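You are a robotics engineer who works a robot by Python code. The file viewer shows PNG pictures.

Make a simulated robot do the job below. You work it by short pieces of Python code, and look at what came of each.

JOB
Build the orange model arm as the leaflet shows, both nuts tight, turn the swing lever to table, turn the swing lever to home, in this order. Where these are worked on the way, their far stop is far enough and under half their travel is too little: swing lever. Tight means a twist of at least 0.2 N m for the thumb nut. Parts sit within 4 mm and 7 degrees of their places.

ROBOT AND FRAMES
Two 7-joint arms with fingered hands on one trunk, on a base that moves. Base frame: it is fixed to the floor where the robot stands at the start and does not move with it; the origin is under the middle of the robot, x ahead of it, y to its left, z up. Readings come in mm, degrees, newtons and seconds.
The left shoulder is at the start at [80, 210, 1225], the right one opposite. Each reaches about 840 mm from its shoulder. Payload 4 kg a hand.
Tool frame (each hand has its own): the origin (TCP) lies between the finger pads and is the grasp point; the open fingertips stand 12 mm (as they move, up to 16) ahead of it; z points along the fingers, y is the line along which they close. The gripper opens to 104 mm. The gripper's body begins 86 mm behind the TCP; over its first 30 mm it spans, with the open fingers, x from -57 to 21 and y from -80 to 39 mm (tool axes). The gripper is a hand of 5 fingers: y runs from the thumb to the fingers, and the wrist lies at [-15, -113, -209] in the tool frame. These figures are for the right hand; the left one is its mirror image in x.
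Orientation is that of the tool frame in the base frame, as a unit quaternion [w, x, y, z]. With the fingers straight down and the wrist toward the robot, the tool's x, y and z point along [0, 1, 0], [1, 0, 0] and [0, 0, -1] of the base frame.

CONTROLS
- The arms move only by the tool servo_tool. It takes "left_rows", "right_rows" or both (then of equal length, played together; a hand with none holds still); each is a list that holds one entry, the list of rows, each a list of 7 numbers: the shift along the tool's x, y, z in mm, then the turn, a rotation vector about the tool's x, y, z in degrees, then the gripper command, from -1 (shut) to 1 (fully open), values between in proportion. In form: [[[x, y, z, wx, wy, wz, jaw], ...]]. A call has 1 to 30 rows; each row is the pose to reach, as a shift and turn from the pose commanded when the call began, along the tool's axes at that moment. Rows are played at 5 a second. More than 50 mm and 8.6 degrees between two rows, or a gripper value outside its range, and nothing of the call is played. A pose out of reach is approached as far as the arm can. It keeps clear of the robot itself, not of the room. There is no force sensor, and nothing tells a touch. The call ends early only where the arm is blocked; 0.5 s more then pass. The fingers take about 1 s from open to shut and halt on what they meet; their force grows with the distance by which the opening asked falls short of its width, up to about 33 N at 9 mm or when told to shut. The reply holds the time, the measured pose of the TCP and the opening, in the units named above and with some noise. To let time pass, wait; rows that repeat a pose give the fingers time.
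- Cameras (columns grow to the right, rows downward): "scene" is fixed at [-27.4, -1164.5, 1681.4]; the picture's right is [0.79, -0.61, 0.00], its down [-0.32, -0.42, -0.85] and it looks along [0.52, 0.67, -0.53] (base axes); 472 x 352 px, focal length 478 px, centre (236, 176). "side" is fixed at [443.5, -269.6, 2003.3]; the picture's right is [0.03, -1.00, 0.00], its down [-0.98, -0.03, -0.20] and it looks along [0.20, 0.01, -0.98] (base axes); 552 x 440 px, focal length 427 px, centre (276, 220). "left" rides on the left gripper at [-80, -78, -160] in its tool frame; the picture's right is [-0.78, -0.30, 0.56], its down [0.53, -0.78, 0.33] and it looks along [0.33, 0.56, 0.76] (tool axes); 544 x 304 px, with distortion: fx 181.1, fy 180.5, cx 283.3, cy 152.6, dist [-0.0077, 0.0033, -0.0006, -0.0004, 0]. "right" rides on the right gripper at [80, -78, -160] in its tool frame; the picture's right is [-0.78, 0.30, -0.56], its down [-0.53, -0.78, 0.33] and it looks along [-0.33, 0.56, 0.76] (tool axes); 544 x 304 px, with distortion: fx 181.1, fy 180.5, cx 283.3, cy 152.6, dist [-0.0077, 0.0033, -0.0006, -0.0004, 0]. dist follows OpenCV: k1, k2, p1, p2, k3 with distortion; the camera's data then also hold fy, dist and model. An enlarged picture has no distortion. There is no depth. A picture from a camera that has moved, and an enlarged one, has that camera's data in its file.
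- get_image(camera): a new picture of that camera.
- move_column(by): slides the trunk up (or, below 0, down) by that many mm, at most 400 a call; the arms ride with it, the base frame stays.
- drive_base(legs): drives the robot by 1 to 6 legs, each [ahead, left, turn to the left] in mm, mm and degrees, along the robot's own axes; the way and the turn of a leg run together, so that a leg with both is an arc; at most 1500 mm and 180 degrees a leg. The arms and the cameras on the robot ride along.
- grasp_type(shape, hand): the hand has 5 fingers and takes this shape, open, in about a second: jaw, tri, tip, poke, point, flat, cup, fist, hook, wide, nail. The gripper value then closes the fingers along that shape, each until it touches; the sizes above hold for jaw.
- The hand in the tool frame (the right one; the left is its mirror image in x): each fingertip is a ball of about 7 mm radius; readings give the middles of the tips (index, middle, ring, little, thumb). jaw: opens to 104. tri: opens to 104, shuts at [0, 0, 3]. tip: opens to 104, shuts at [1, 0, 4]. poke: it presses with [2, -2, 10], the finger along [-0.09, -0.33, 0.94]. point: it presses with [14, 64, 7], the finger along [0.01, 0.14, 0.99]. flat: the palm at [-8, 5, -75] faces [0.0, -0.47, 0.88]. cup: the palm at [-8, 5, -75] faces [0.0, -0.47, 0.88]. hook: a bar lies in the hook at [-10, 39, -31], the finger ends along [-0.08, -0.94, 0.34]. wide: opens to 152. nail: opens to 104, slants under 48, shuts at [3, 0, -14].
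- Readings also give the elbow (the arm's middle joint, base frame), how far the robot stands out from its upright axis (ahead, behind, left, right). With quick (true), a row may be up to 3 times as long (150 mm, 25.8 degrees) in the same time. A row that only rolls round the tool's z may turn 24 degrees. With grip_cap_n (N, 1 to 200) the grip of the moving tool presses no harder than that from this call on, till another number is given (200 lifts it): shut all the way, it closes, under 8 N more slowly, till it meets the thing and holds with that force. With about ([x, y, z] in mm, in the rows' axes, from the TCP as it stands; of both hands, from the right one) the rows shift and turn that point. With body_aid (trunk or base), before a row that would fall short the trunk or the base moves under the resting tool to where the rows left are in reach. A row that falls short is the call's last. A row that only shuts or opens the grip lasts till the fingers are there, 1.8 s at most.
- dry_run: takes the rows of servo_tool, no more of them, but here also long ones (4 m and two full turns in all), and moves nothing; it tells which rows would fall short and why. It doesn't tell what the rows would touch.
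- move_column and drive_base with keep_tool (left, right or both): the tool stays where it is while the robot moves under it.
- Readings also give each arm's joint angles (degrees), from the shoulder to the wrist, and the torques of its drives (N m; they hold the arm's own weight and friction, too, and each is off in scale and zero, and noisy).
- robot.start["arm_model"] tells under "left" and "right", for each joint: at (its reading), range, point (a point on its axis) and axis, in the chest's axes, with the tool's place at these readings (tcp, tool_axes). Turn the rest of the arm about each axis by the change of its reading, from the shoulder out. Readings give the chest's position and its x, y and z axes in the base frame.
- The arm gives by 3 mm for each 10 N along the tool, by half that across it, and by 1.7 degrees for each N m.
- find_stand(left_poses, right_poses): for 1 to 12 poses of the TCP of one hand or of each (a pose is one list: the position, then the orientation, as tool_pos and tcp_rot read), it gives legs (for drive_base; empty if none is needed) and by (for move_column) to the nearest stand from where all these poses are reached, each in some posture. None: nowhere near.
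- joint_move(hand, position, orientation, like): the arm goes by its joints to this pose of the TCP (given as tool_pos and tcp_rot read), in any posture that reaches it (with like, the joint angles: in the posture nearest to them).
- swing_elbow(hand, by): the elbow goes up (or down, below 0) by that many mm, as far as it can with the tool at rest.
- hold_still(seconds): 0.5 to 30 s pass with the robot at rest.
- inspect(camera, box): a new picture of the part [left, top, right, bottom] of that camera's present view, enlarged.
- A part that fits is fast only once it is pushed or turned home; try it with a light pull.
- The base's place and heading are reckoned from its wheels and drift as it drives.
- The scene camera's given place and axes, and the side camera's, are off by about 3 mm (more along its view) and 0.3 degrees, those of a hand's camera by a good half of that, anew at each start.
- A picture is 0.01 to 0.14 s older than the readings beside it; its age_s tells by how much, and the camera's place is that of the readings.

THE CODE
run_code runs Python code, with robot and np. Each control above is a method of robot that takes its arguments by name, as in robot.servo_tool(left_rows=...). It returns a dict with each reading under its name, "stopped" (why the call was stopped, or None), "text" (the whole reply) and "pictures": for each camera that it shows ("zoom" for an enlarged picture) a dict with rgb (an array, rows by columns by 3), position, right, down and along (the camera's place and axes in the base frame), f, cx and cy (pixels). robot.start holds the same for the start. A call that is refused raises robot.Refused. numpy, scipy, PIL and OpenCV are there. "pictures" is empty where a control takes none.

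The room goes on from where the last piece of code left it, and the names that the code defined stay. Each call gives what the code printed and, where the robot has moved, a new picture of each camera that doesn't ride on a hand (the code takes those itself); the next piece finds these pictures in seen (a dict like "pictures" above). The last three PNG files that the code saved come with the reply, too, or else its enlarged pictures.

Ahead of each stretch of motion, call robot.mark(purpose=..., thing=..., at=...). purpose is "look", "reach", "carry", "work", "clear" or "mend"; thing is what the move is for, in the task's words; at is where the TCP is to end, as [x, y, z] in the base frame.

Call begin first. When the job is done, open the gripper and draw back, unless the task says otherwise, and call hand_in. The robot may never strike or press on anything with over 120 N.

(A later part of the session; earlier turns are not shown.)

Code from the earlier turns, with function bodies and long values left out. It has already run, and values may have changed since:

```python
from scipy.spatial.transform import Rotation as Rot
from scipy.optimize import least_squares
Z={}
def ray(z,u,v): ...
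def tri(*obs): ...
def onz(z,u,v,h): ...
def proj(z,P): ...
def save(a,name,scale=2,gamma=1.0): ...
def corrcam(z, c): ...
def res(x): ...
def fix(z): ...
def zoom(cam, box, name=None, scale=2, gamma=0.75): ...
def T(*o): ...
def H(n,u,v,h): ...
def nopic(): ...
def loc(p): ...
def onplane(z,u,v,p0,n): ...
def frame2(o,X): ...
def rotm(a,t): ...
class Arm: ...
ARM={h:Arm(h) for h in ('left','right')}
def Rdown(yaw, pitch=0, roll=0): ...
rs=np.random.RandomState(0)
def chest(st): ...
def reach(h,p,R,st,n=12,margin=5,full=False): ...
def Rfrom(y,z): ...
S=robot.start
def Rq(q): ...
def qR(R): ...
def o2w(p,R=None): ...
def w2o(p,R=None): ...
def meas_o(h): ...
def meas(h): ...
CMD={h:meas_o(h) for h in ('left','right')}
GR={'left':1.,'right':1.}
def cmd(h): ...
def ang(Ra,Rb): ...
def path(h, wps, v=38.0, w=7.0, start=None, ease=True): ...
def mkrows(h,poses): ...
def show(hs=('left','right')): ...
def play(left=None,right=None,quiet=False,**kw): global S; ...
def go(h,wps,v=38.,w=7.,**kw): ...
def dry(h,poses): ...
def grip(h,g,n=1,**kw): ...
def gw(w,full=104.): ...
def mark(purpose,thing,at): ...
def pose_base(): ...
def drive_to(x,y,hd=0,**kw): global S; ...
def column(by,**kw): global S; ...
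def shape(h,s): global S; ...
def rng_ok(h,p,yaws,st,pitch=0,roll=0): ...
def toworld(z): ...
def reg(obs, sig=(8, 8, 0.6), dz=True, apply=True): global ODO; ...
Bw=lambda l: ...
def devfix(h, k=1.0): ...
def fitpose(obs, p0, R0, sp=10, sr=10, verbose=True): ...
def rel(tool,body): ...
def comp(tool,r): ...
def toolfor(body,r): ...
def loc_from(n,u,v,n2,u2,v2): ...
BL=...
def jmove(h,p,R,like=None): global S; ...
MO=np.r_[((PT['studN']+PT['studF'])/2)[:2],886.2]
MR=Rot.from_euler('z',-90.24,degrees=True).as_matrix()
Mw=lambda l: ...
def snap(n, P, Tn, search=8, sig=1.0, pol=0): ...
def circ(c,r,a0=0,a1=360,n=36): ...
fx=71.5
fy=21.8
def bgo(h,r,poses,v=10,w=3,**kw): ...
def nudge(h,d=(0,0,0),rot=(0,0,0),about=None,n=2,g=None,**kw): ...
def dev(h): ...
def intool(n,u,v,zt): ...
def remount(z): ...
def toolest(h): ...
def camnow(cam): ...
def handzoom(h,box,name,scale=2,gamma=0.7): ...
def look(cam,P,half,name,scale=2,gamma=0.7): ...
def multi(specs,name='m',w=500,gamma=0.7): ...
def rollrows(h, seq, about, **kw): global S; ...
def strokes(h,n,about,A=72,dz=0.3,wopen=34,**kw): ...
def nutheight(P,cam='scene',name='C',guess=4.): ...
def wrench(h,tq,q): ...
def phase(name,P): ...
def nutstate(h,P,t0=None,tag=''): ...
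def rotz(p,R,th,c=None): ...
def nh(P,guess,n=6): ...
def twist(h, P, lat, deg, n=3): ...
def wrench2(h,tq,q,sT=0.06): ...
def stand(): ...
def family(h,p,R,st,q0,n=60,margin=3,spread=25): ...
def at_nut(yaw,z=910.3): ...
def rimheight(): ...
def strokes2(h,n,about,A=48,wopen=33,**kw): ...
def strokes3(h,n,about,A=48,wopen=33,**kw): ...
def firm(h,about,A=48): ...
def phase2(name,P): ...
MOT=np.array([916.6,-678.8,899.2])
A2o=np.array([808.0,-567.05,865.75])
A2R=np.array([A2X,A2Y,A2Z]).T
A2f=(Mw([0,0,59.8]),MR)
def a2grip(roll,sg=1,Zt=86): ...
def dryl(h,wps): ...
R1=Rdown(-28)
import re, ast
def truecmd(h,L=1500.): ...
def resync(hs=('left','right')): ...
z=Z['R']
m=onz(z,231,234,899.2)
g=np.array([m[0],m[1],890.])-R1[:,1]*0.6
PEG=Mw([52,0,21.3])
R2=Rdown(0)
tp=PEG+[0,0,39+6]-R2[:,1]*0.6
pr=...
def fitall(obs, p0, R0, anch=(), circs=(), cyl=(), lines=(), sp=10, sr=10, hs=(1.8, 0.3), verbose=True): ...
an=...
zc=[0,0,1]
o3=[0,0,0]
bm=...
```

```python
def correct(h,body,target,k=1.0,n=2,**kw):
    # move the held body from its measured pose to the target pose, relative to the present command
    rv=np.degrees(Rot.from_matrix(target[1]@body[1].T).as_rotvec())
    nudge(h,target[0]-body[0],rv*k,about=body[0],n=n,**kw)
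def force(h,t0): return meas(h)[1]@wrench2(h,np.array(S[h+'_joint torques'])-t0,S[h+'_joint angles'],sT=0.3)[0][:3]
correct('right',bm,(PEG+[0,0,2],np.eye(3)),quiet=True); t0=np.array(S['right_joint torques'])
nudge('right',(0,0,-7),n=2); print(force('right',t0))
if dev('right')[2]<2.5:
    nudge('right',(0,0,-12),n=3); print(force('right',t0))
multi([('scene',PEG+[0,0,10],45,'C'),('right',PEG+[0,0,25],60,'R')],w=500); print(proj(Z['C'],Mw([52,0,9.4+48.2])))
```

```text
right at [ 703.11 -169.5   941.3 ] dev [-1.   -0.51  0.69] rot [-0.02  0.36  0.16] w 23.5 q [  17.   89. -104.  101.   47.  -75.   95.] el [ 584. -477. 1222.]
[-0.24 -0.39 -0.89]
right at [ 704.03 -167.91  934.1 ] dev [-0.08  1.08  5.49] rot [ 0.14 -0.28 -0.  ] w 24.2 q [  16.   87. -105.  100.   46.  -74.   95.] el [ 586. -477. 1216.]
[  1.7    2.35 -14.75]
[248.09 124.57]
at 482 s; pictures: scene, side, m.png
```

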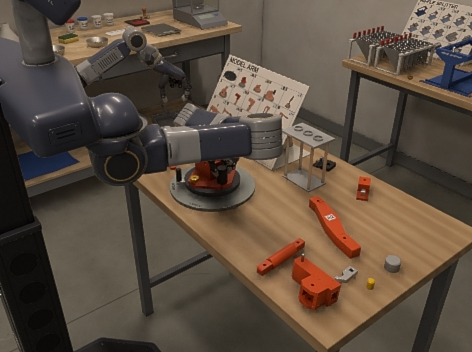

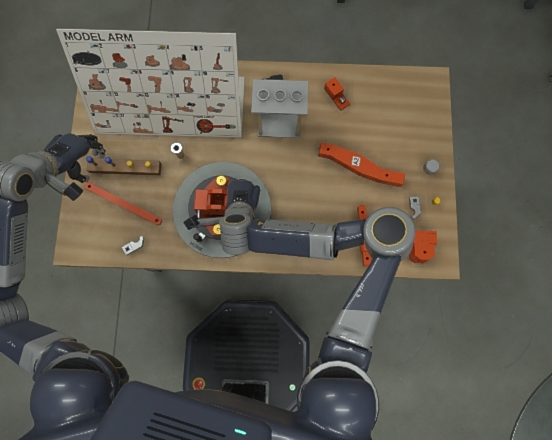

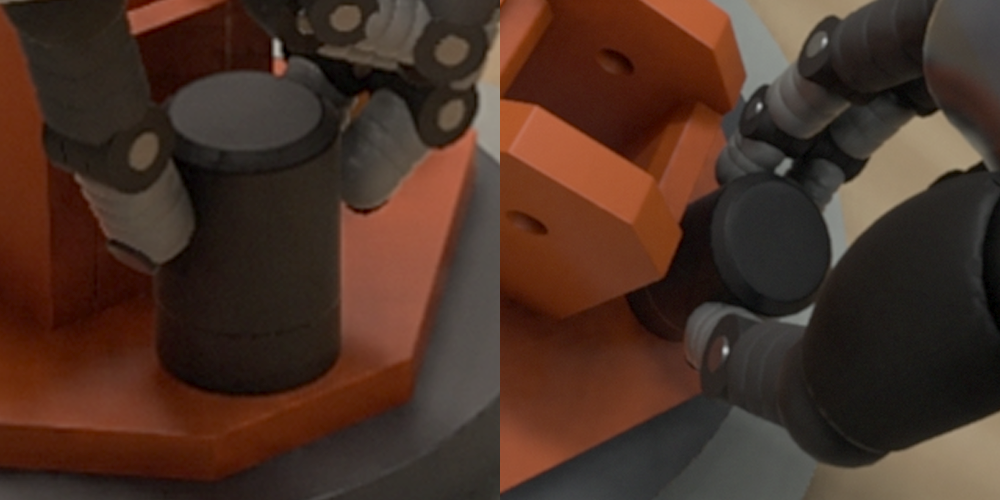

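```python
mark('work','black motor',PEG+[0,0,27])
nudge('right',(0,0,-5),n=3,grip_cap_n=200); print(force('right',t0),S['right_fingertips'])
multi([('scene',PEG+[0,0,10],45,'C'),('right',PEG+[0,0,25],60,'R')],w=500)
```

```text
right at [ 703.53 -167.8   933.1 ] dev [-0.58  1.19  9.49] rot [ 0.22 -0.53 -0.  ] w 22.9 q [  16.   87. -105.  100.   45.  -74.   95.] el [ 583. -477. 1213.]
[  2.8    1.05 -20.29] [[7.7, 19.8, 3.7], [-11.2, 19.4, 3.3], [-25.0, -4.2, -65.9], [-36.4, -5.6, -70.3], [-2.8, -19.8, 3.1]]
at 483 s; pictures: scene, side, m.png
```

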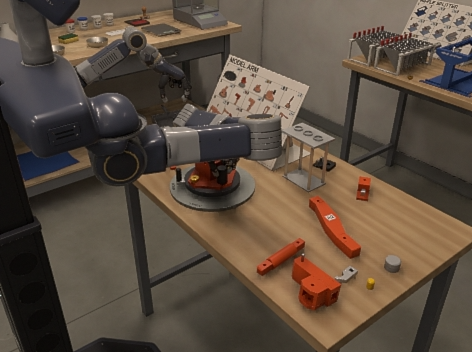

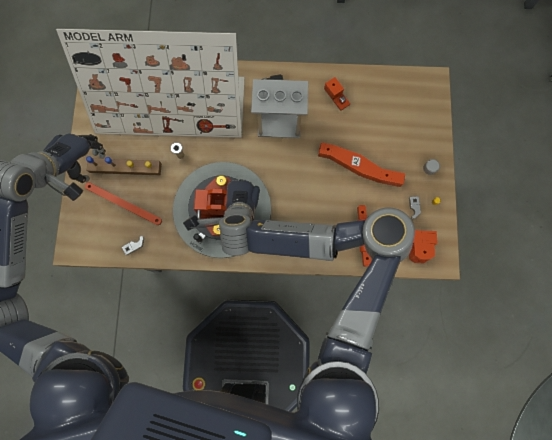

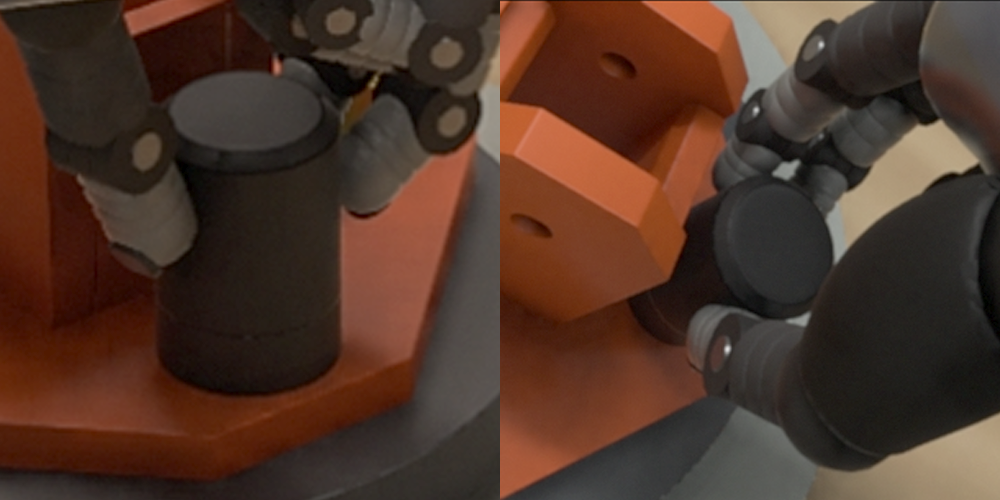

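```python
nudge('right',(0,0,9.5+2.5),n=3); print(force('right',t0))
multi([('scene',PEG+[0,0,10],45,'C')],w=500)
```

```text
right at [ 704.34 -167.11  935.6 ] dev [ 0.23  1.88 -0.01] rot [0.14 0.2  0.16] w 22.1 q [  17.   87. -105.  100.   45.  -74.   95.] el [ 583. -480. 1220.]
[-1.76 -4.72  3.78]
at 484 s; pictures: scene, side, m.png
```

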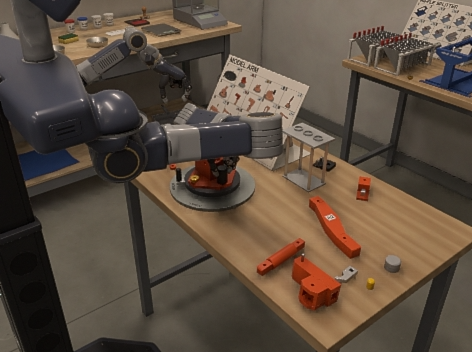

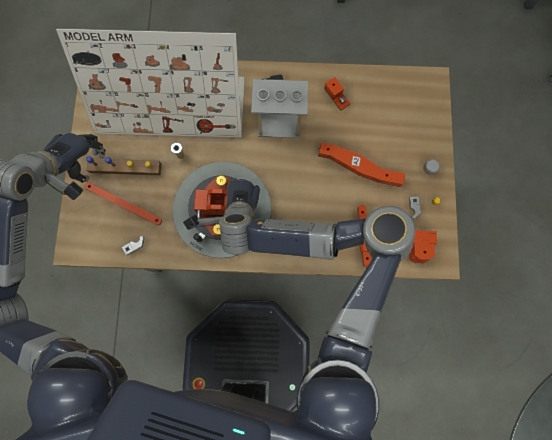

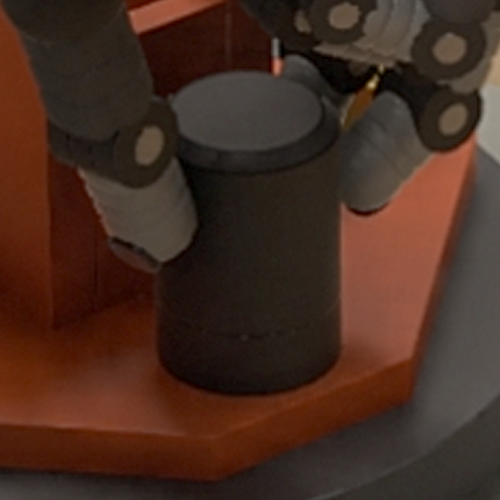

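```python
nudge('right',(0,0.8,2.5),n=1); print(force('right',t0))
multi([('scene',PEG+[0,0,10],45,'C')],w=500)
```

```text
right at [ 704.44 -167.01  935.8 ] dev [ 0.33  1.17 -2.31] rot [0.22 0.28 0.16] w 21.9 q [  16.   87. -105.  100.   46.  -74.   95.] el [ 583. -480. 1220.]
[ 0.2  -2.01  7.04]
at 484 s; pictures: scene, side, m.png
```

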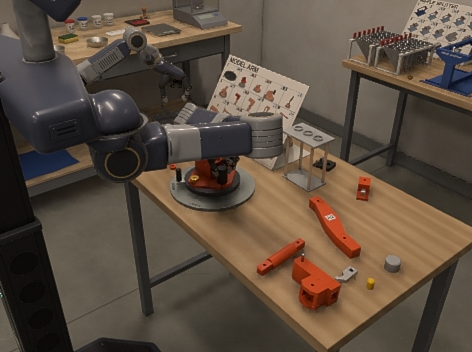

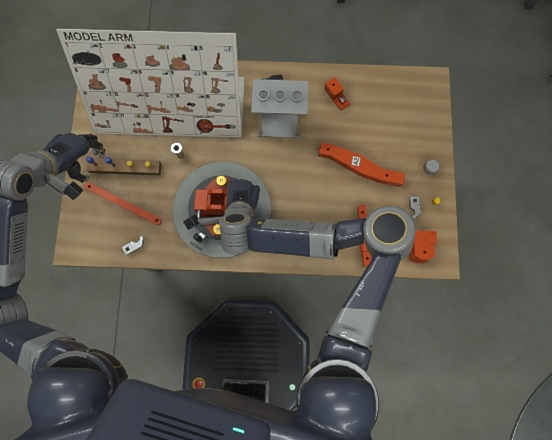

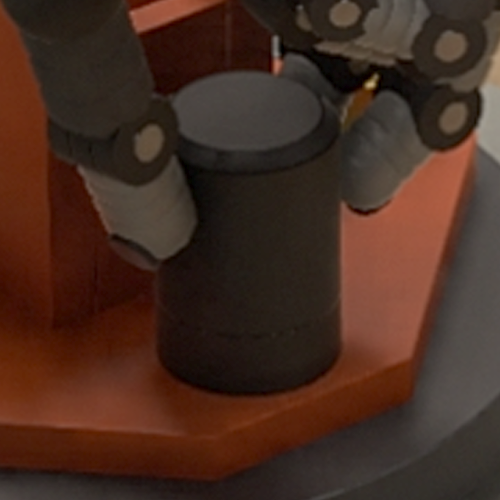

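```python
def allik(h,p,R,st=None,n=150,margin=3):
    st=stand() if st is None else st; c,Rz=chest(st); a=ARM[h]
    q=a.rng[:,0]+(a.rng[:,1]-a.rng[:,0])*rs.rand(n,7); q[:,1]=np.abs(q[:,1])
    q,e,er,P=a.ik(Rz.T@(np.array(p,float)-c),Rz.T@R,q,it=40,margin=np.radians(margin)); ok=(e<1)&(er<0.5)&(q[:,1]>0)
    o=np.c_[np.degrees(q[ok]),P[ok,3]@Rz.T+c]; return o[np.lexsort((o[:,2],np.sign(o[:,5])))]
for roll in (0,15):
    pl=comp(A2f,a2grip(roll)); o=allik('right',*pl); print(roll,len(o)); print(o[::max(1,len(o)//8)].round())
p,R=cmd('right')
for roll in (0,10,20):
    g=a2grip(roll); pk=comp((A2o,A2R),g); pl=comp(A2f,g)
    w=[(p+[0,-10,60],R),(pk[0]+[0,0,70],pk[1]),pk,(pk[0]+[0,0,100],pk[1]),(pl[0]+[0,-130,110],pl[1]),(pl[0]+[0,0,85],pl[1]),pl,(pl[0]-[0,0,10],pl[1]),(pl[0]-[70,0,0],pl[1])]
    print(roll,dryl('right',w)[:200])
nopic()
```

```text
0 75
[[ -37.   96. -144.   78.   68. -111. -107.  542. -204. 1280.]
 [-104.   68.  103.   78. -161.  -56. -155.  213. -106. 1121.]
 [ -87.   95.  141.   78.  139.  -62. -119.  302.  -75. 1272.]
 [ -37.   96. -144.   78. -112.  111.   73.  542. -204. 1280.]
 [ -36.   30.  -38.   78.  113.  111.    1.  417. -304.  962.]
 [ -77.   27.   23.   78.   87.   92.   -2.  319. -253.  955.]
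 [-102.   42.   69.   78.   62.   73.    3.  242. -185. 1002.]
 [ -96.   85.  125.   78.  -18.   55.   48.  251.  -76. 1216.]
 [ -85.   96.  144.   78.  -45.   63.   63.  311.  -76. 1279.]]
15 71
[[ -37.   31.  -39.   67.  -75. -112. -163.  419. -299.  965.]
 [-100.   57.   95.   67. -160.  -69. -141.  236. -129. 1066.]
 [ -93.   76.  123.   67.  161.  -69. -120.  268.  -81. 1167.]
 [ -91.   79.  128.   67.  154.  -70. -116.  280.  -77. 1183.]
 [ -84.   86.  142.   67.  136.  -76. -108.  321.  -73. 1223.]
 [ -42.   29.  -30.   67.  100.  109.   16.  403. -293.  960.]
 [ -76.   28.   24.   67.   76.   93.   17.  323. -250.  957.]
 [ -88.   33.   47.   67.   63.   86.   20.  289. -222.  970.]
 [ -89.   81.  132.   67.  -31.   71.   66.  290.  -74. 1195.]]
0 right hand would fall short: row 7, 8, 9 (row 7: joint 7 at its end (1 is at the shoulder); short by 27.0 mm and 0.0 degrees; another posture of the arm reaches the last pose; with body_aid the robot 
10 right hand would fall short: row 6, 7, 8, 9 (row 6: joint 7 at its end (1 is at the shoulder); short by 17.0 mm and 0.0 degrees; another posture of the arm reaches the last pose; with body_aid the rob
20 right hand would fall short: row 5, 6, 7, 8, 9 (row 5: joint 7 at its end (1 is at the shoulder); short by 6.0 mm and 4.0 degrees; another posture of the arm reaches the last pose; with body_aid the r
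at 484 s; pictures: scene, side
```

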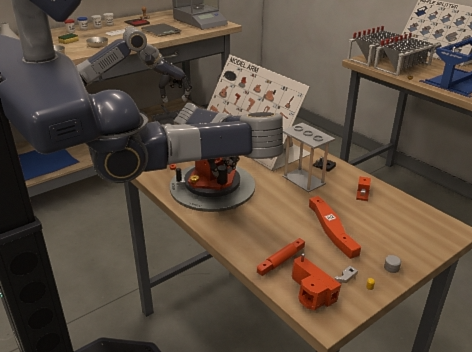

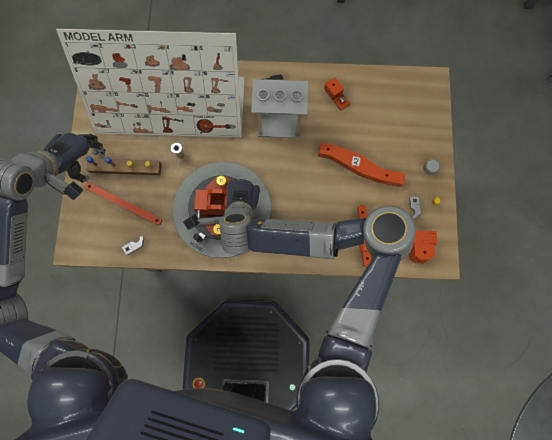

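```python
def a2grip(roll,ang_=13.7,Zt=86):
    t=np.radians(ang_); y=np.array([np.cos(t),0,-np.sin(t)]); R=Rfrom(y,[0,1,0])@Rot.from_euler('y',roll,degrees=True).as_matrix()
    return np.array([21.2+(Zt-86)*0.243,-3,Zt]),R
def best(h,p,R,st,branch=-1):
    o=allik(h,p,R,st,n=80,margin=0); o=o[np.sign(o[:,5])==branch]
    sg=1 if h=='left' else -1; o=o[(sg*(o[:,8]-st[1])>90)&((o[:,9]>950)|(o[:,7]<450))]
    if not len(o): return None
    rg=np.degrees(ARM[h].rng); m=np.minimum(o[:,:7]-rg[:,0],rg[:,1]-o[:,:7]).min(1); return o[m.argmax()].round()
for st in [(110,-140,0,1226),(110,-140,0,1300),(110,-100,-10,1226),(110,-100,0,1226)]:
    print(st)
    for an_,roll in [(13.7,0),(5,0),(5,-15),(13.7,15)]:
        g=a2grip(roll,an_); pk=comp((A2o,A2R),g); pl=comp(A2f,g)
        print('  ',an_,roll,best('right',*pk,st),best('right',*pl,st),best('right',pl[0]+[0,0,85],pl[1],st))
nopic()
```

```text
(110, -140, 0, 1226)
   13.7 0 [  -2.   81.  117.   27. -110.  -33.    0.  487. -323. 1188.] [ -21.   89. -133.   67.   44. -105. -125.  475. -254. 1238.] [ -20.  103. -132.   74.   51. -106. -129.  467. -265. 1307.]
   5 0 [   1.   82.  121.   27. -103.  -33.  -17.  489. -335. 1194.] [ -22.   86. -132.   64.   39. -109. -132.  475. -252. 1222.] [ -35.   40.  -20.   73.  -74.  -94.  163.  342. -252.  986.]
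   5 -15 [  -3.   81.  123.   23. -137.  -32.    6.  487. -317. 1190.] [ -37.   37.  -16.   71.  -66.  -94.  159.  326. -254.  976.] [ -38.   45.  -13.   76.  -66.  -98.  146.  348. -231. 1000.]
   13.7 15 [   1.   78.  109.   31.  -71.  -38.  -21.  485. -336. 1171.] [ -25.   43.  -49.   54.  -62. -102. -157.  372. -282.  997.] [ -18.   52.  -60.   65.  -52. -109. -167.  414. -295. 1033.]
(110, -140, 0, 1300)
   13.7 0 [   8.   70.  130.    6. -141.  -31.   20.  475. -377. 1209.] [ -19.   42.  -61.   55.  -43. -101. -159.  380. -302. 1073.] [ -19.   89. -129.   68.   41. -108. -127.  478. -264. 1309.]
   5 0 [  10.   69.  119.    6. -117.  -30.   -0.  473. -381. 1205.] [ -18.   46.  -72.   52.  -38. -105. -160.  398. -302. 1089.] [ -12.   54.  -77.   66.  -32. -112. -170.  431. -318. 1123.]
   5 -15 None [ -15.   74. -114.   62.   24. -106. -148.  475. -292. 1225.] [ -43.   37.   -6.   72.  -71.  -91.  156.  314. -238. 1050.]
   13.7 15 [  11.   71.  133.   12. -105.  -27.  -10.  475. -393. 1215.] [ -31.   42.  -47.   38.  -60.  -99. -142.  361. -266. 1068.] [ -21.   46.  -58.   56.  -55. -105. -156.  390. -290. 1084.]
(110, -100, -10, 1226)
   13.7 0 None [ -27.   90. -135.   65.   43.  -99. -126.  443. -245. 1243.] [ -24.  101. -130.   72.   45. -102. -133.  439. -266. 1299.]
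   5 0 None [ -30.   89. -139.   62.   43. -101. -131.  440. -231. 1238.] [ -53.   40.    4.   71.  -85.  -79.  162.  282. -197.  985.]
   5 -15 None [ -57.   38.   12.   69.  -78.  -79.  155.  265. -193.  979.] [ -45.   46.   -9.   74.  -66.  -91.  145.  319. -209. 1003.]
   13.7 15 None [ -29.   45.  -53.   52.  -58.  -97. -155.  351. -271. 1006.] [ -24.   52.  -58.   63.  -52. -102. -166.  381. -283. 1034.]
(110, -100, 0, 1226)
   13.7 0 [   6.   81.  125.   21. -120.  -33.   -0.  489. -324. 1192.] [  -3.   54.  -83.   74.  -26. -111. -162.  433. -319. 1050.] [ -48.   36.    6.   82.  -81.  -83.  161.  297. -190.  972.]
   5 0 [   7.   79.  114.   20.  -98.  -36.  -18.  487. -328. 1179.] [ -17.   90. -137.   72.   42. -108. -127.  481. -233. 1242.] [ -45.   34.    2.   81.  -84.  -82.  158.  298. -202.  967.]
   5 -15 [   2.   78.  111.   19. -122.  -35.    0.  486. -302. 1172.] [ -53.   32.   16.   78.  -79.  -81.  152.  272. -191.  963.] [ -10.  108. -127.   84.   54. -104. -146.  470. -277. 1333.]
   13.7 15 [  10.   80.  121.   23.  -86.  -36.  -21.  486. -344. 1183.] [ -12.   42.  -63.   63.  -55. -104. -157.  385. -288.  998.] [ -20.  100. -141.   73.   48. -111. -114.  469. -219. 1292.]
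at 484 s; pictures: none, as the robot has not moved
```

```python
p,R=cmd('right')
for an_,roll in [(5,-10),(3,-15),(0,-8),(0,-20)]:
    g=a2grip(roll,an_); pk=comp((A2o,A2R),g); pl=comp(A2f,g)
    w=[(p+[0,-10,60],R),(pk[0]+[0,0,70],pk[1]),pk,(pk[0]+[0,0,100],pk[1]),(pl[0]+[0,-130,110],pl[1]),(pl[0]+[0,0,85],pl[1]),pl,(pl[0]-[0,0,10],pl[1]),(pl[0]-[70,0,0],pl[1])]
    print(an_,roll,dryl('right',w)[:130])
def Rfwd(phi): # fingers along +x; phi=0: thumb below; 90: thumb at the left, fingers at the right
    a=np.radians(phi); return Rfrom([0,-np.sin(a),np.cos(a)],[1,0,0])
for phi in (60,90,120,150):
    w=[([814,186,960],Rdown(0)),([814,186,915],Rdown(0)),([780,150,1020],Rdown(0)),([600,-100,980],Rfwd(phi)),([600,-117,947],Rfwd(phi)),([672,-117,947],Rfwd(phi)),([600,-157,1119],Rfwd(phi)),([672,-157,1119],Rfwd(phi))]
    print(phi,dryl('left',w)[:130])
nopic()
```

```text
5 -10 every row is in reach
3 -15 every row is in reach
0 -8 every row is in reach
0 -20 every row is in reach
60 left hand would fall short: row 7, 8 (row 7: the arm would meet the other arm; short by 101.0 mm and 0.0 degrees; the last pose is
90 left hand would fall short: row 7, 8 (row 7: the arm would meet the other arm; short by 84.0 mm and 0.0 degrees; the last pose is 
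120 left hand would fall short: row 7, 8 (row 7: the arm would meet the other arm; short by 86.0 mm and 0.0 degrees; the last pose is 
150 left hand would fall short: row 7, 8 (row 7: the arm would meet the other arm; short by 55.0 mm and 0.0 degrees; the last pose is
at 484 s; pictures: scene, side
```

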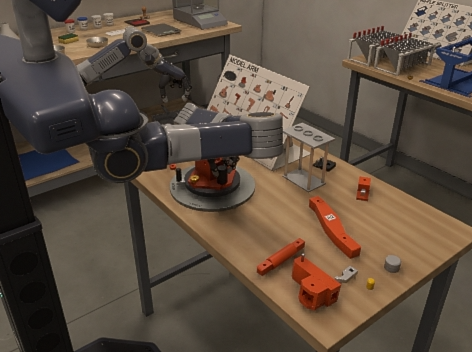

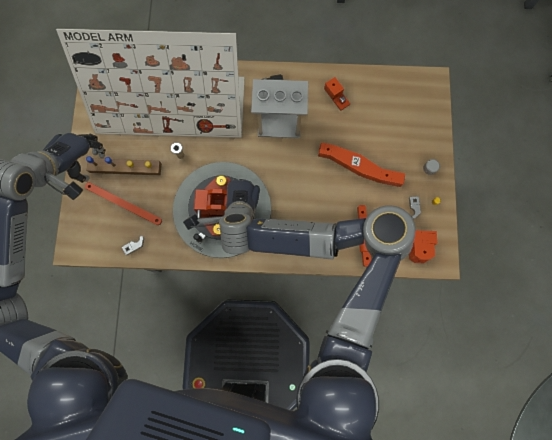

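```python
gA=a2grip(-7,4,90); pk=comp((A2o,A2R),gA)
pm=meas('right')[0]; R=cmd('right')[1]
mark('clear','black motor',pm+[0,-20,70])
play(right=[(pm,R,-1),(pm,R,gw(46))],quiet=True)
mark('reach','lower arm A2',pk[0])
go('right',[(pm+[0,-6,35],R,gw(50),18),([740,-270,1005],R,gw(70)),(pk[0]-pk[1][:,2]*75+[-10,20,0],pk[1],1),(pk[0]-pk[1][:,2]*55,pk[1],1,20)])
shape('right','jaw')
look('right',pk[0],130,'R12')
look('side',Mw([0,0,50]),75,'S12'); look('scene',Mw([0,0,40]),75,'C12')
```

```text
right at [ 848.81 -474.49  924.7 ] dev [1.13 1.53 1.36] rot [-0.18  0.03  0.38] w 98.7 q [  44.   87. -106.   74.   55.  -55.   59.] el [ 503. -596. 1221.]
[[6.2, 58.7, 2.4], [-10.5, 59.1, 3.6], [-28.3, 54.5, 1.0], [-42.8, 46.9, -13.5], [0.1, -58.8, 2.3]]
at 491 s; pictures: scene, side, R12.png, S12.png, C12.png
```

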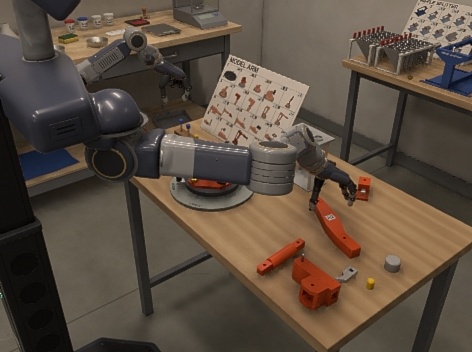

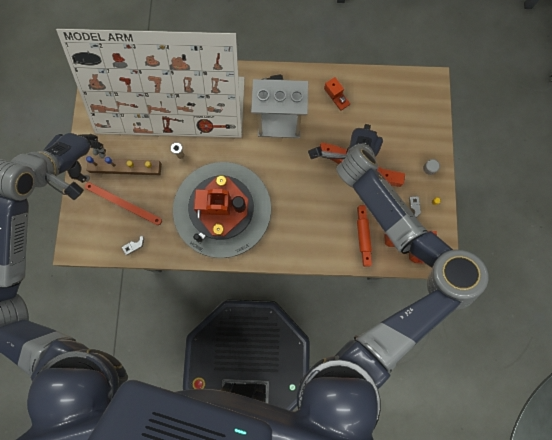

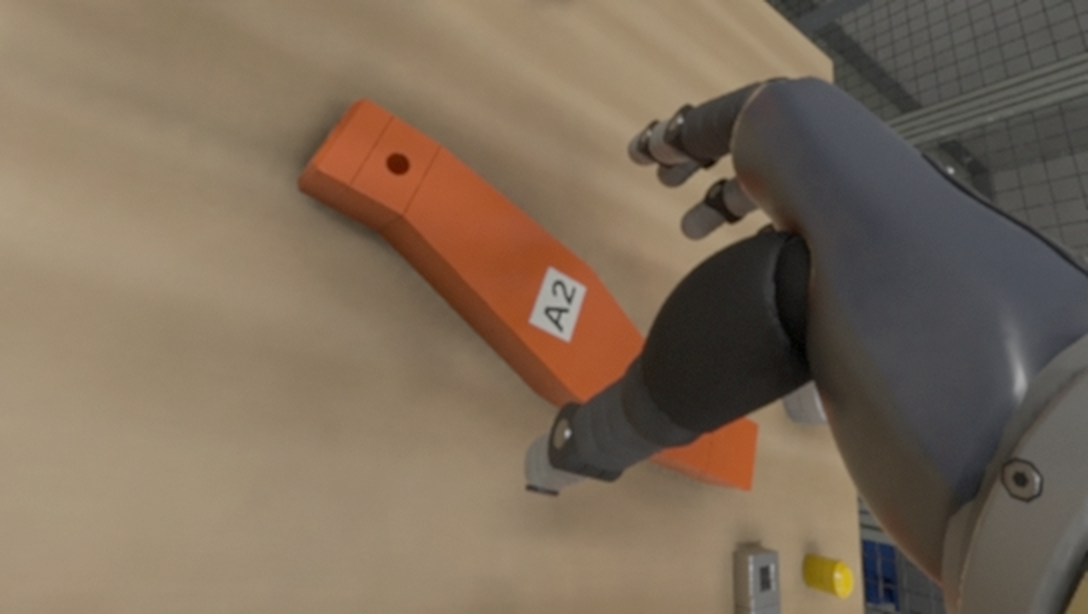

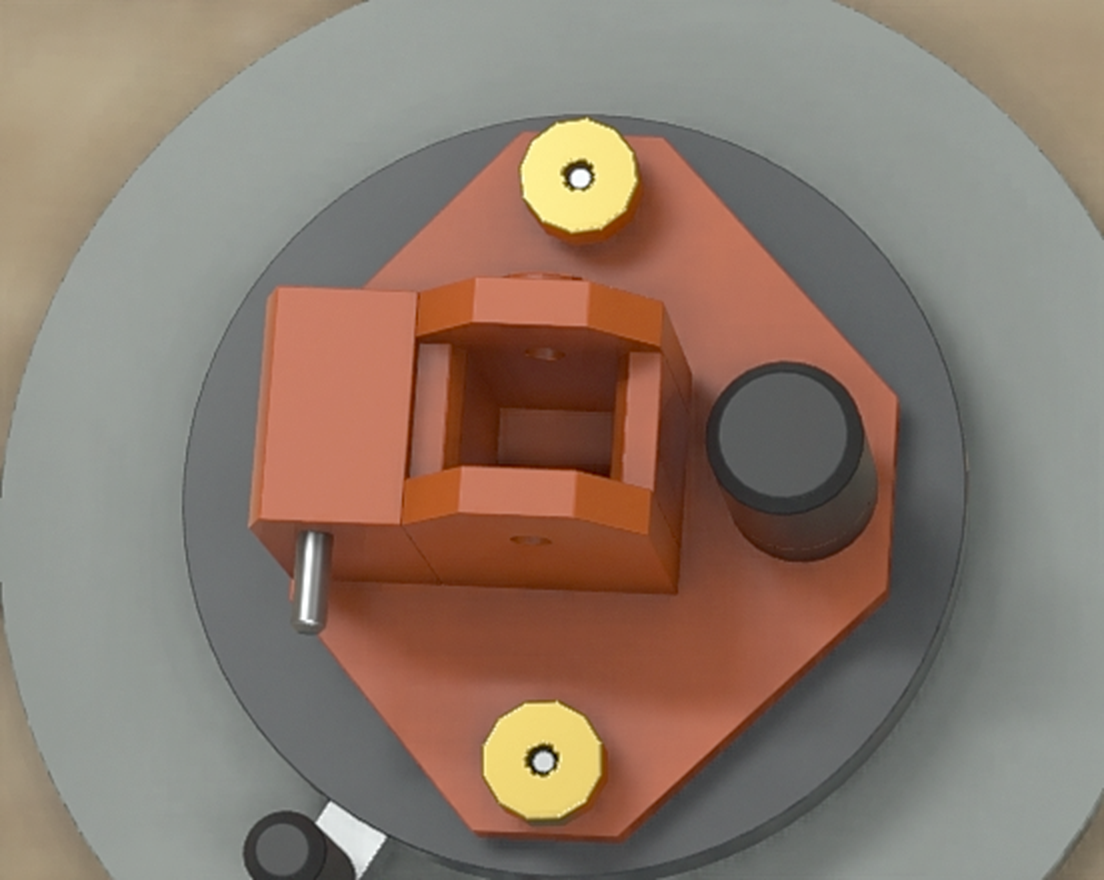

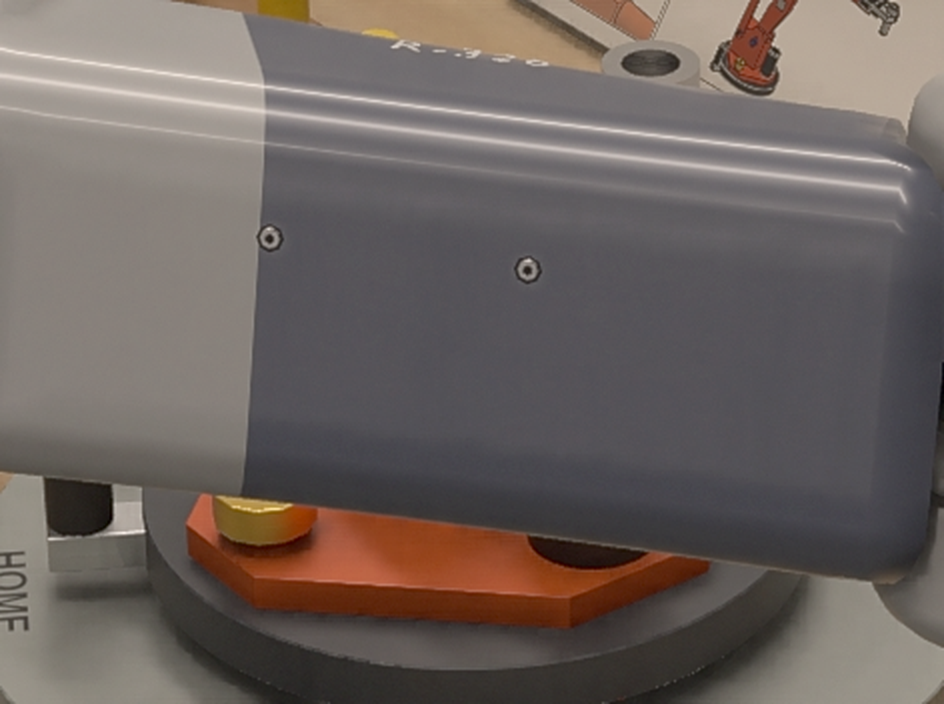

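```python
t=9.4;a=15.6;b=79.8
ob=[('S12',BL['rearL'],276,288),('S12',BL['rearR'],261,519),('S12',BL['flatL'],417,293),('S12',BL['flatR'],403,524),('S12',[-11.7,25.2,83],476,278),('S12',[11.8,25.2,83],591,281),('S12',[-11.7,-25.2,83],459,514),('S12',[11.8,-25.2,83],574,517),('S12',[26,25.2,69],663,301),('S12',[26,-25.2,69],647,533),('S12',[26,-25.2,t],678,593),('S12',[fx,fy,t],898,399),('S12',[fx,-fy,t],888,590),('S12',[a,-b,t],622,835),('S12',[-a,-b,t],476,831),('S12',[a,b,t],665,138),('S12',[0,-25.2,59.8],530,539),('S12',[0,15.6,59.8],545,352),
('C12',[-a,-b,t],189,526),('C12',[a,-b,t],256,577),('C12',[fx,-fy,t],571,598),('C12',[fx,-fy,0],570,627),('C9',[11.8,-25.2,83],212,353),('C9',[26,-25.2,t],248,624),('C9',[0,-25.2,59.8],183,415),('C9',BL['peg'],17,374),('C9',[0,15.6,59.8],316,368)]
MB=fitall(ob,MO,MR,sr=np.array([0.05,0.05,5]))
print('slot',[MB[1].T@(H('S12',u,v,MB[0][2]+h)-MB[0]) for u,v,h in [(449,400,64),(626,410,64),(530,323,83),(520,466,83)]])
A2w=lambda l:A2o+A2R@np.array(l,float)
print([ (A2R.T@(onz(Z['R12'],u,v,880.5)-A2o)) for u,v in [(398,163),(441,147),(404,214),(392,116),(352,185)]])
nopic()
```

```text
fit shift [ 0.22 -0.06  0.87] rot [-0.03  0.01 -0.24] sd [0.14 0.17 0.28 0.06 0.05 0.14] 
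 cams [] [] 
 res [ 0.5  0.  -0.   0.1  0.5  0.1 -0.2  0.2  0.3 -0.1 -0.3  0.1  0.3 -0.4 -0.  -0.1  0.3  0.2  0.6  0.3  0.3  0.2 -0.4 -0.7 -0.5 -0.7 -1.1  0.1 -0.3 -0.2 -0.7
 -0.3  0.4  0.  -0.1  0.1 -0.3 -0.4 -0.3 -0.  -0.1 -0.4  0.3  0.2 -0.8  0.3  0.4  1.4  0.5  0.3 -1.  -0.5  0.2 -0.2]
slot [array([-18.92,   3.3 ,  64.01]), array([18.66,  2.62, 63.99]), array([-0.05, 15.79, 83.  ]), array([ -0.07, -14.9 ,  83.  ])]
[array([ 39.91, -14.75, 171.87]), array([ 54.7 , -14.75, 161.17]), array([ 24.05, -14.75, 161.51]), array([ 54.94, -14.75, 181.88]), array([ 24.42, -14.75, 181.16])]
at 491 s; pictures: none, as the robot has not moved
```

```python
MO=MB[0].copy(); MR=Rot.from_euler('z',-90.45,degrees=True).as_matrix(); A2f=(Mw([0,0,59.6]),MR)
go('right',[(pk[0]-pk[1][:,2]*25,pk[1],gw(78)),(pk[0],pk[1],gw(66))],v=18,quiet=True)
grip('right',-1,grip_cap_n=200); print(S['right_fingertips'])
pl=comp(A2f,gA); mark('carry','lower arm A2',pl[0])
mid=Rot.from_matrix(np.array([pk[1],pl[1]])).mean().as_matrix()
pr=path('right',[(pk[0]+[-3,0,40],pk[1],None,18),(pk[0]+[-45,50,150],Rot.from_rotvec(0.25*Rot.from_matrix(pl[1]@pk[1].T).as_rotvec()).as_matrix()@pk[1]),(pl[0]+[15,-110,105],Rot.from_rotvec(0.8*Rot.from_matrix(pl[1]@pk[1].T).as_rotvec()).as_matrix()@pk[1]),(pl[0]+[0,-12,92],pl[1]),(pl[0]+[0,0,84],pl[1],None,10)],w=6)
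print(len(pr),dry('right',pr)[:200])
rA=rel(pk,(A2o,A2R))
for q in pr[::2]:
    b=comp(q[:2],rA); print(q[0].round(),(b[0]+b[1]@[0,0,-48]).round(),(b[0]+b[1]@[40,0,192]).round())
multi([('right',pk[0]+[0,30,10],70,'R')],w=500)
```

```text
right at [ 847.48 -483.17  870.  ] dev [ 1.47 -0.66  1.25] rot [-0.18  0.01  0.06] w 33.5 q [  43.   81. -110.   70.   49.  -50.   61.] el [ 508. -593. 1191.]
[[6.9, 27.9, 3.5], [-11.1, 26.2, 4.2], [-26.3, 22.2, 0.1], [-43.1, 21.8, -11.9], [0.2, -27.2, 2.8]]
24 every row is in reach
right fingertips at the last pose, as now bent (base frame): [[707.0, -163.0, 1125.0], [704.0, -161.0, 1107.0], [698.0, -155.0, 1092.0], [685.0, -154.0, 1078.0], [705.0, -108.0, 
[ 846. -483.  877.] [ 799. -614.  874.] [ 882. -385.  874.]
[ 842. -482.  914.] [ 794. -613.  908.] [ 880. -386.  913.]
[ 827. -467.  962.] [ 767. -590.  935.] [ 874. -376.  977.]
[ 806. -440. 1008.] [ 738. -552.  960.] [ 860. -357. 1040.]
[ 789. -414. 1042.] [ 716. -511.  972.] [ 846. -341. 1090.]
[ 771. -384. 1074.] [ 699. -464.  985.] [ 827. -324. 1137.]
[ 753. -350. 1103.] [ 686. -412.  996.] [ 806. -305. 1179.]
[ 736. -314. 1126.] [ 679. -356. 1005.] [ 783. -283. 1213.]
[ 722. -274. 1139.] [ 679. -297. 1008.] [ 759. -258. 1235.]
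[ 711. -229. 1141.] [ 685. -233. 1004.] [ 736. -227. 1241.]
[ 702. -171. 1133.] [ 695. -157.  995.] [ 713. -183. 1236.]
[ 701. -142. 1124.] [ 704. -120.  986.] [ 703. -160. 1226.]
at 494 s; pictures: scene, side, m.png
```

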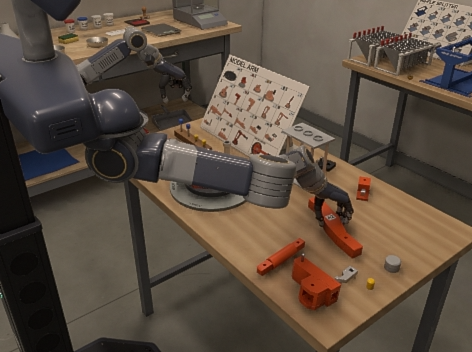

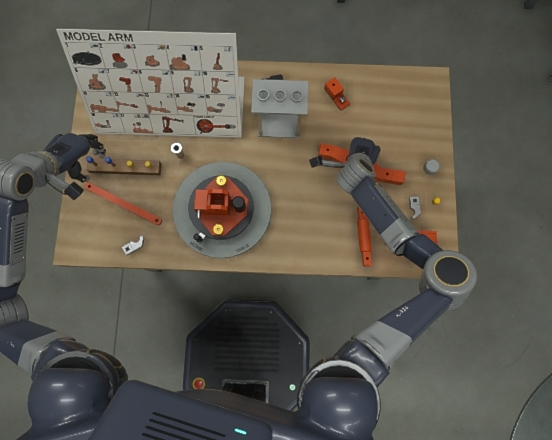

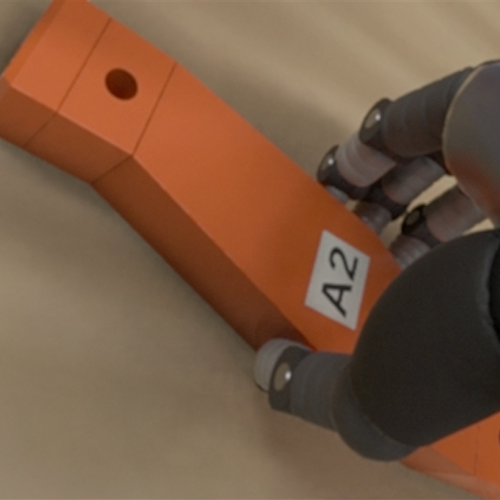

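```python
play(right=pr); print(S['right_fingertips'])
b=comp(meas('right'),rA)
multi([('right',b[0]+[0,-20,140],70,'R'),('scene',b[0]+[0,0,-40],50,'C'),('side',b[0]+[0,-15,70],75,'S')],w=520)
look('scene',b[0]+[0,0,60],150,'C2')
```

```text
right at [ 699.74 -138.64 1120.3 ] dev [-0.83  1.1  -0.37] rot [-0.15  0.36  0.15] w 32.6 q [ -59.   34.   -4.   87.  -86. -103.  149.] el [ 378. -247.  970.]
[[6.4, 27.3, 4.2], [-11.4, 25.4, 4.0], [-28.5, 22.5, 0.3], [-43.1, 21.8, -11.9], [0.2, -27.2, 2.8]]
at 503 s; pictures: scene, side, m.png, C2.png
```

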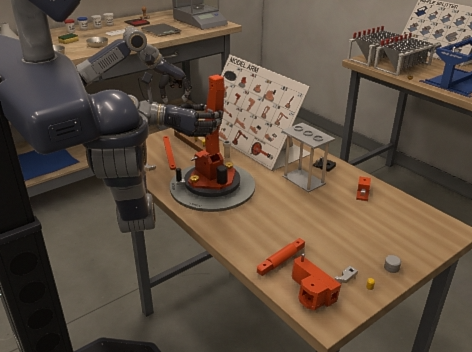

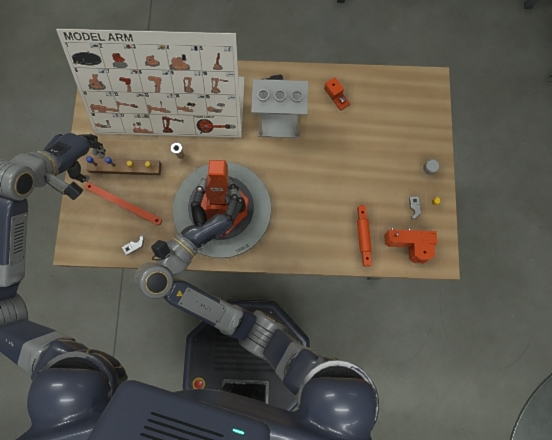

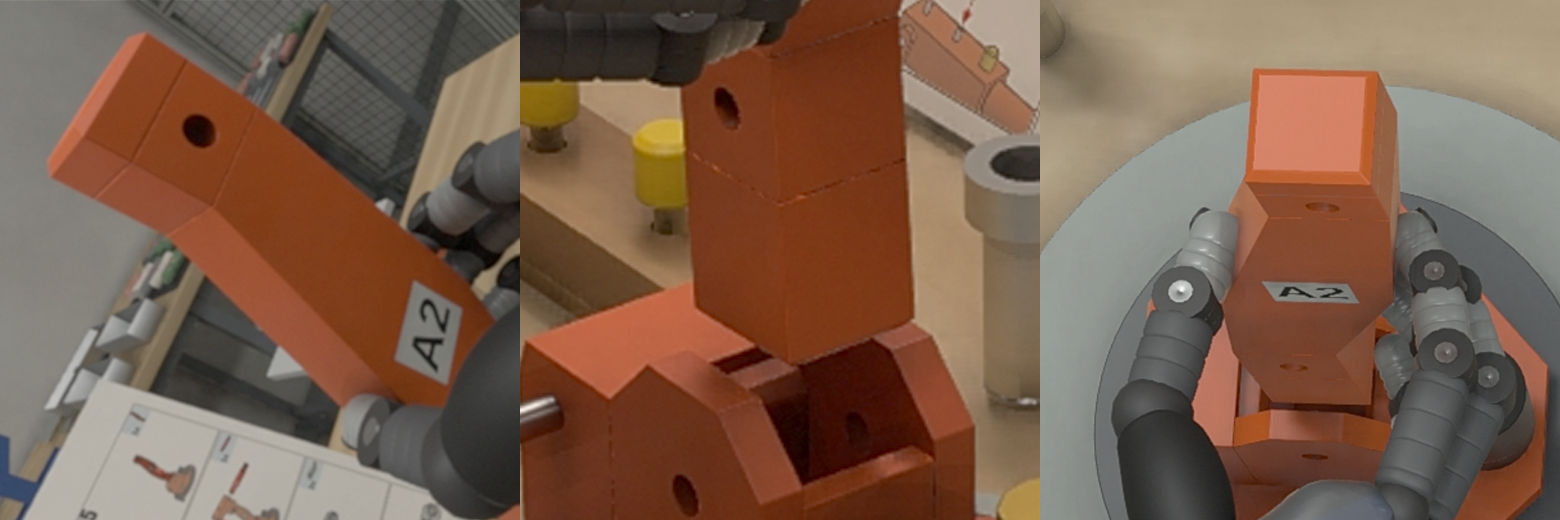

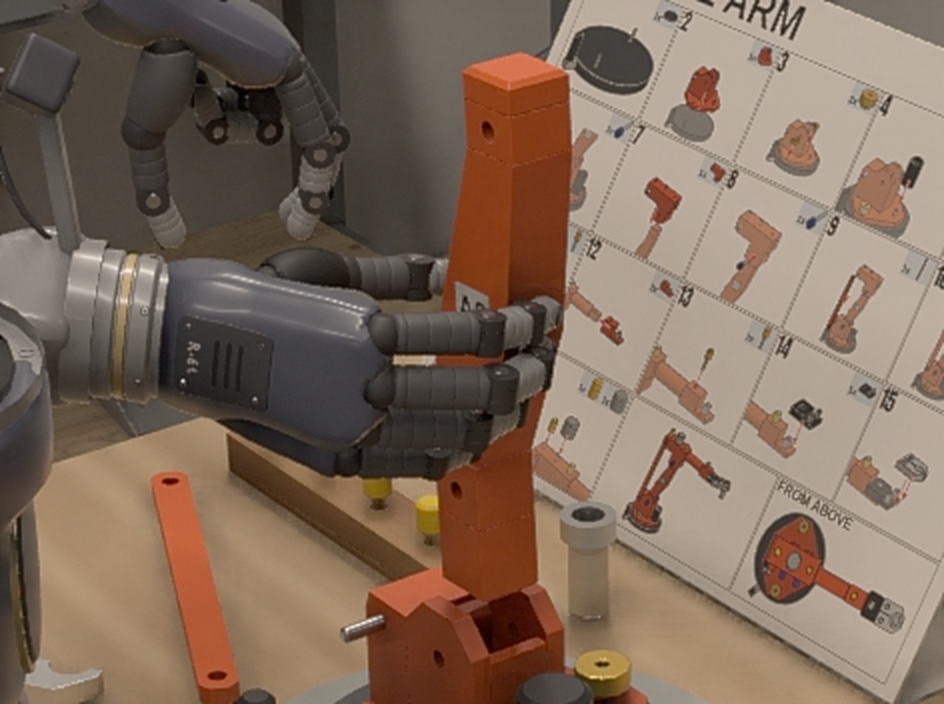

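```python
w_=15.5;y_=14.75
ob=[('C',[0,-y_,0],726,107),('C',[w_,-y_,-14.2],779,202),('C',[-w_,-y_,-14.2],689,154),('C',[w_,y_,-14.2],906,160),('C',[w_,-y_,-46],787,363),('C',[-w_,-y_,-46],694,303),('C',[w_,y_,-46],913,318),
('S',[39.8,-y_,172],1322,207),('S',[0,-y_,0],1293,367),('S',[24,-y_,191],1246,183),('S',[55,-y_,191],1370,185),('S',[24,y_,191],1254,69),('S',[55,y_,191],1378,71),('C2',[39.8,-y_,172],488,131),('C2',[0,-y_,0],457,489)]
bA=fitall(ob,A2f[0]+[0,0,84],MR)
print('bottom off',bA[0]+bA[1]@[0,0,-48]-Mw([0,0,83]))
nopic()
```

```text
fit shift [-0.81 -3.6  -1.81] rot [-2.82  0.01 -0.32] sd [0.31 0.45 0.35 0.13 0.13 0.53] 
 cams [] [] 
 res [ 0.2  0.5 -0.2  0.6 -0.7 -0.5 -0.   0.2  0.  -1.3  0.2 -0.5  0.1 -1.4  0.  -0.3  0.4  0.1  0.1 -0.4 -0.4  0.   0.3  0.2 -0.4  0.5  0.3  0.1 -0.1  0.9]
bottom off [-0.82 -5.96 10.85]
at 503 s; pictures: none, as the robot has not moved
```

```python
correct('right',bA,(A2f[0]+[0,0,74],MR),n=3)
b0=A2f[0]+[0,0,74]
multi([('scene',b0+[0,0,-35],50,'C'),('side',b0+[0,-15,70],75,'S')],w=600)
for n,l in [('C',[0,-y_,0]),('C',[w_,-y_,-14.2]),('C',[w_,-y_,-46]),('S',[39.8,-y_,172]),('S',[0,-y_,0]),('S',[24,-y_,191])]: print(n,l,proj(Z[n],b0+MR@np.array(l)).round())
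```

```text
right at [ 701.21 -140.77 1111.5 ] dev [-0.28 -0.11  0.05] rot [ 0.03  0.02 -0.12] w 31.9 q [ -59.   33.   -3.   87.  -84. -103.  152.] el [ 377. -252.  966.]
C [0, -14.75, 0] [221. 138.]
C [15.5, -14.75, -14.2] [278. 250.]
C [15.5, -14.75, -46] [283. 420.]
S [39.8, -14.75, 172] [945. 241.]
S [0, -14.75, 0] [875. 424.]
S [24, -14.75, 191] [862. 213.]
at 504 s; pictures: scene, side, m.png
```

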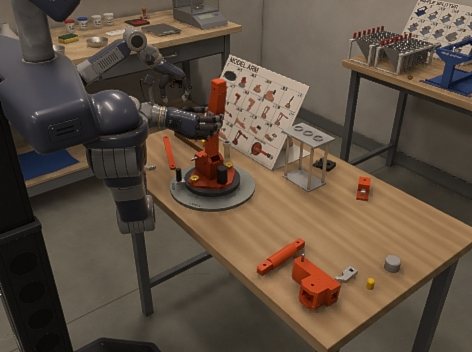

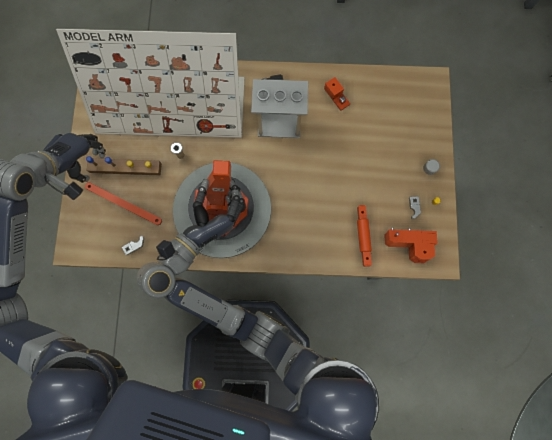

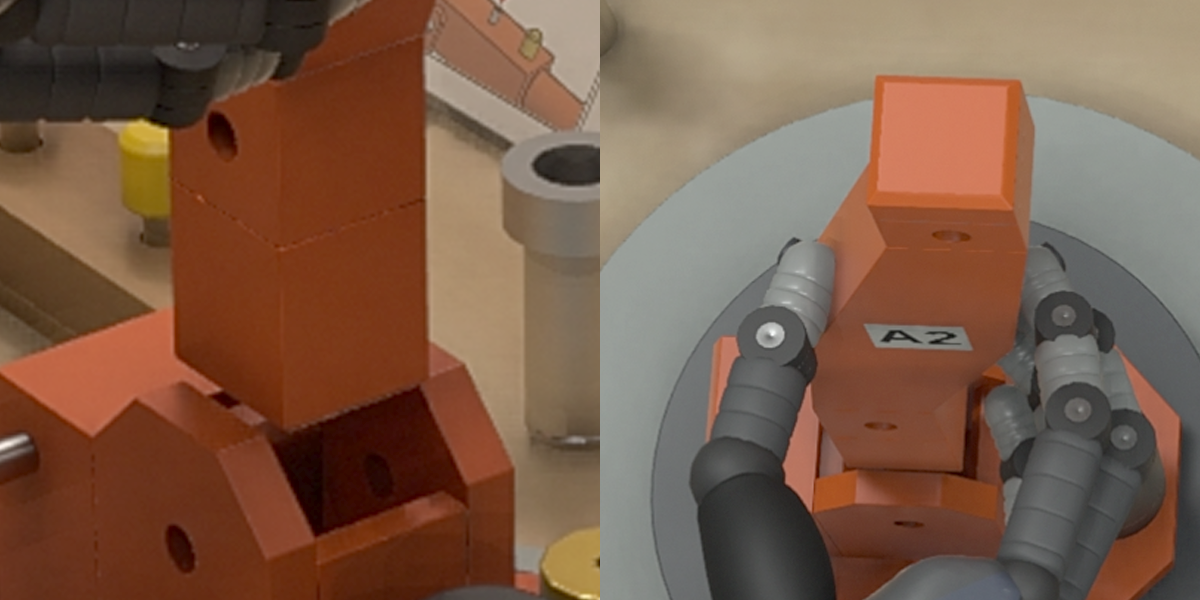

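```python
ob=[('C',[0,-y_,0],222,136),('C',[w_,-y_,-14.2],281,247),('C',[-w_,-y_,-14.2],173,181),('C',[w_,y_,-14.2],425,199),('C',[w_,-y_,-46],285,425),('C',[-w_,-y_,-46],176,354),('C',[w_,y_,-46],428,374),
('S',[39.8,-y_,172],950,236),('S',[0,-y_,0],880,426),('S',[24,-y_,191],867,207),('S',[55,-y_,191],1013,211),('S',[24,y_,191],877,75),('S',[55,y_,191],1021,79),('S',[w_,-y_,-46],962,471)]
bA=fitall(ob,b0,MR)
t0=np.array(S['right_joint torques'])
correct('right',bA,(A2f[0]+[0,0,71],MR),n=1,quiet=True)
nudge('right',(0,0,-10),n=3); f=force('right',t0); print(f)
if dev('right')[2]<2.5 and f[2]>-5:
    nudge('right',(0,0,-22),n=4); f=force('right',t0); print(f)
multi([('scene',A2f[0]+[0,0,25],50,'C'),('side',A2f[0]+[0,-15,110],75,'S')],w=500)
```

```text
fit shift [-0.87 -2.01  0.9 ] rot [-0.19  0.67  0.11] sd [0.27 0.36 0.4  0.12 0.12 0.52] 
 cams [] [] 
 res [ 0.3  0.4 -0.2  0.6 -0.2 -0.   0.2  0.3 -0.2 -0.5  0.1 -0.6  0.  -0.5  0.3 -0.3  0.6  0.2  0.3 -0.4 -0.6 -0.2  0.1  0.4 -0.6  0.6 -0.2 -0. ]
right at [ 700.22 -140.15 1096.8 ] dev [-1.04 -1.22 -0.66] rot [-0.24  0.06 -0.13] w 31.9 q [ -59.   32.   -3.   86.  -84. -102.  155.] el [ 376. -258.  965.]
[-0.33  0.17 -0.13]
right at [ 701.33 -139.57 1075.1 ] dev [ 0.07 -0.63 -0.36] rot [-0.24  0.06 -0.13] w 31.9 q [ -59.   30.   -3.   84.  -83. -102.  159.] el [ 367. -264.  958.]
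[-0.89 -0.66 -0.12]
at 507 s; pictures: scene, side, m.png
```

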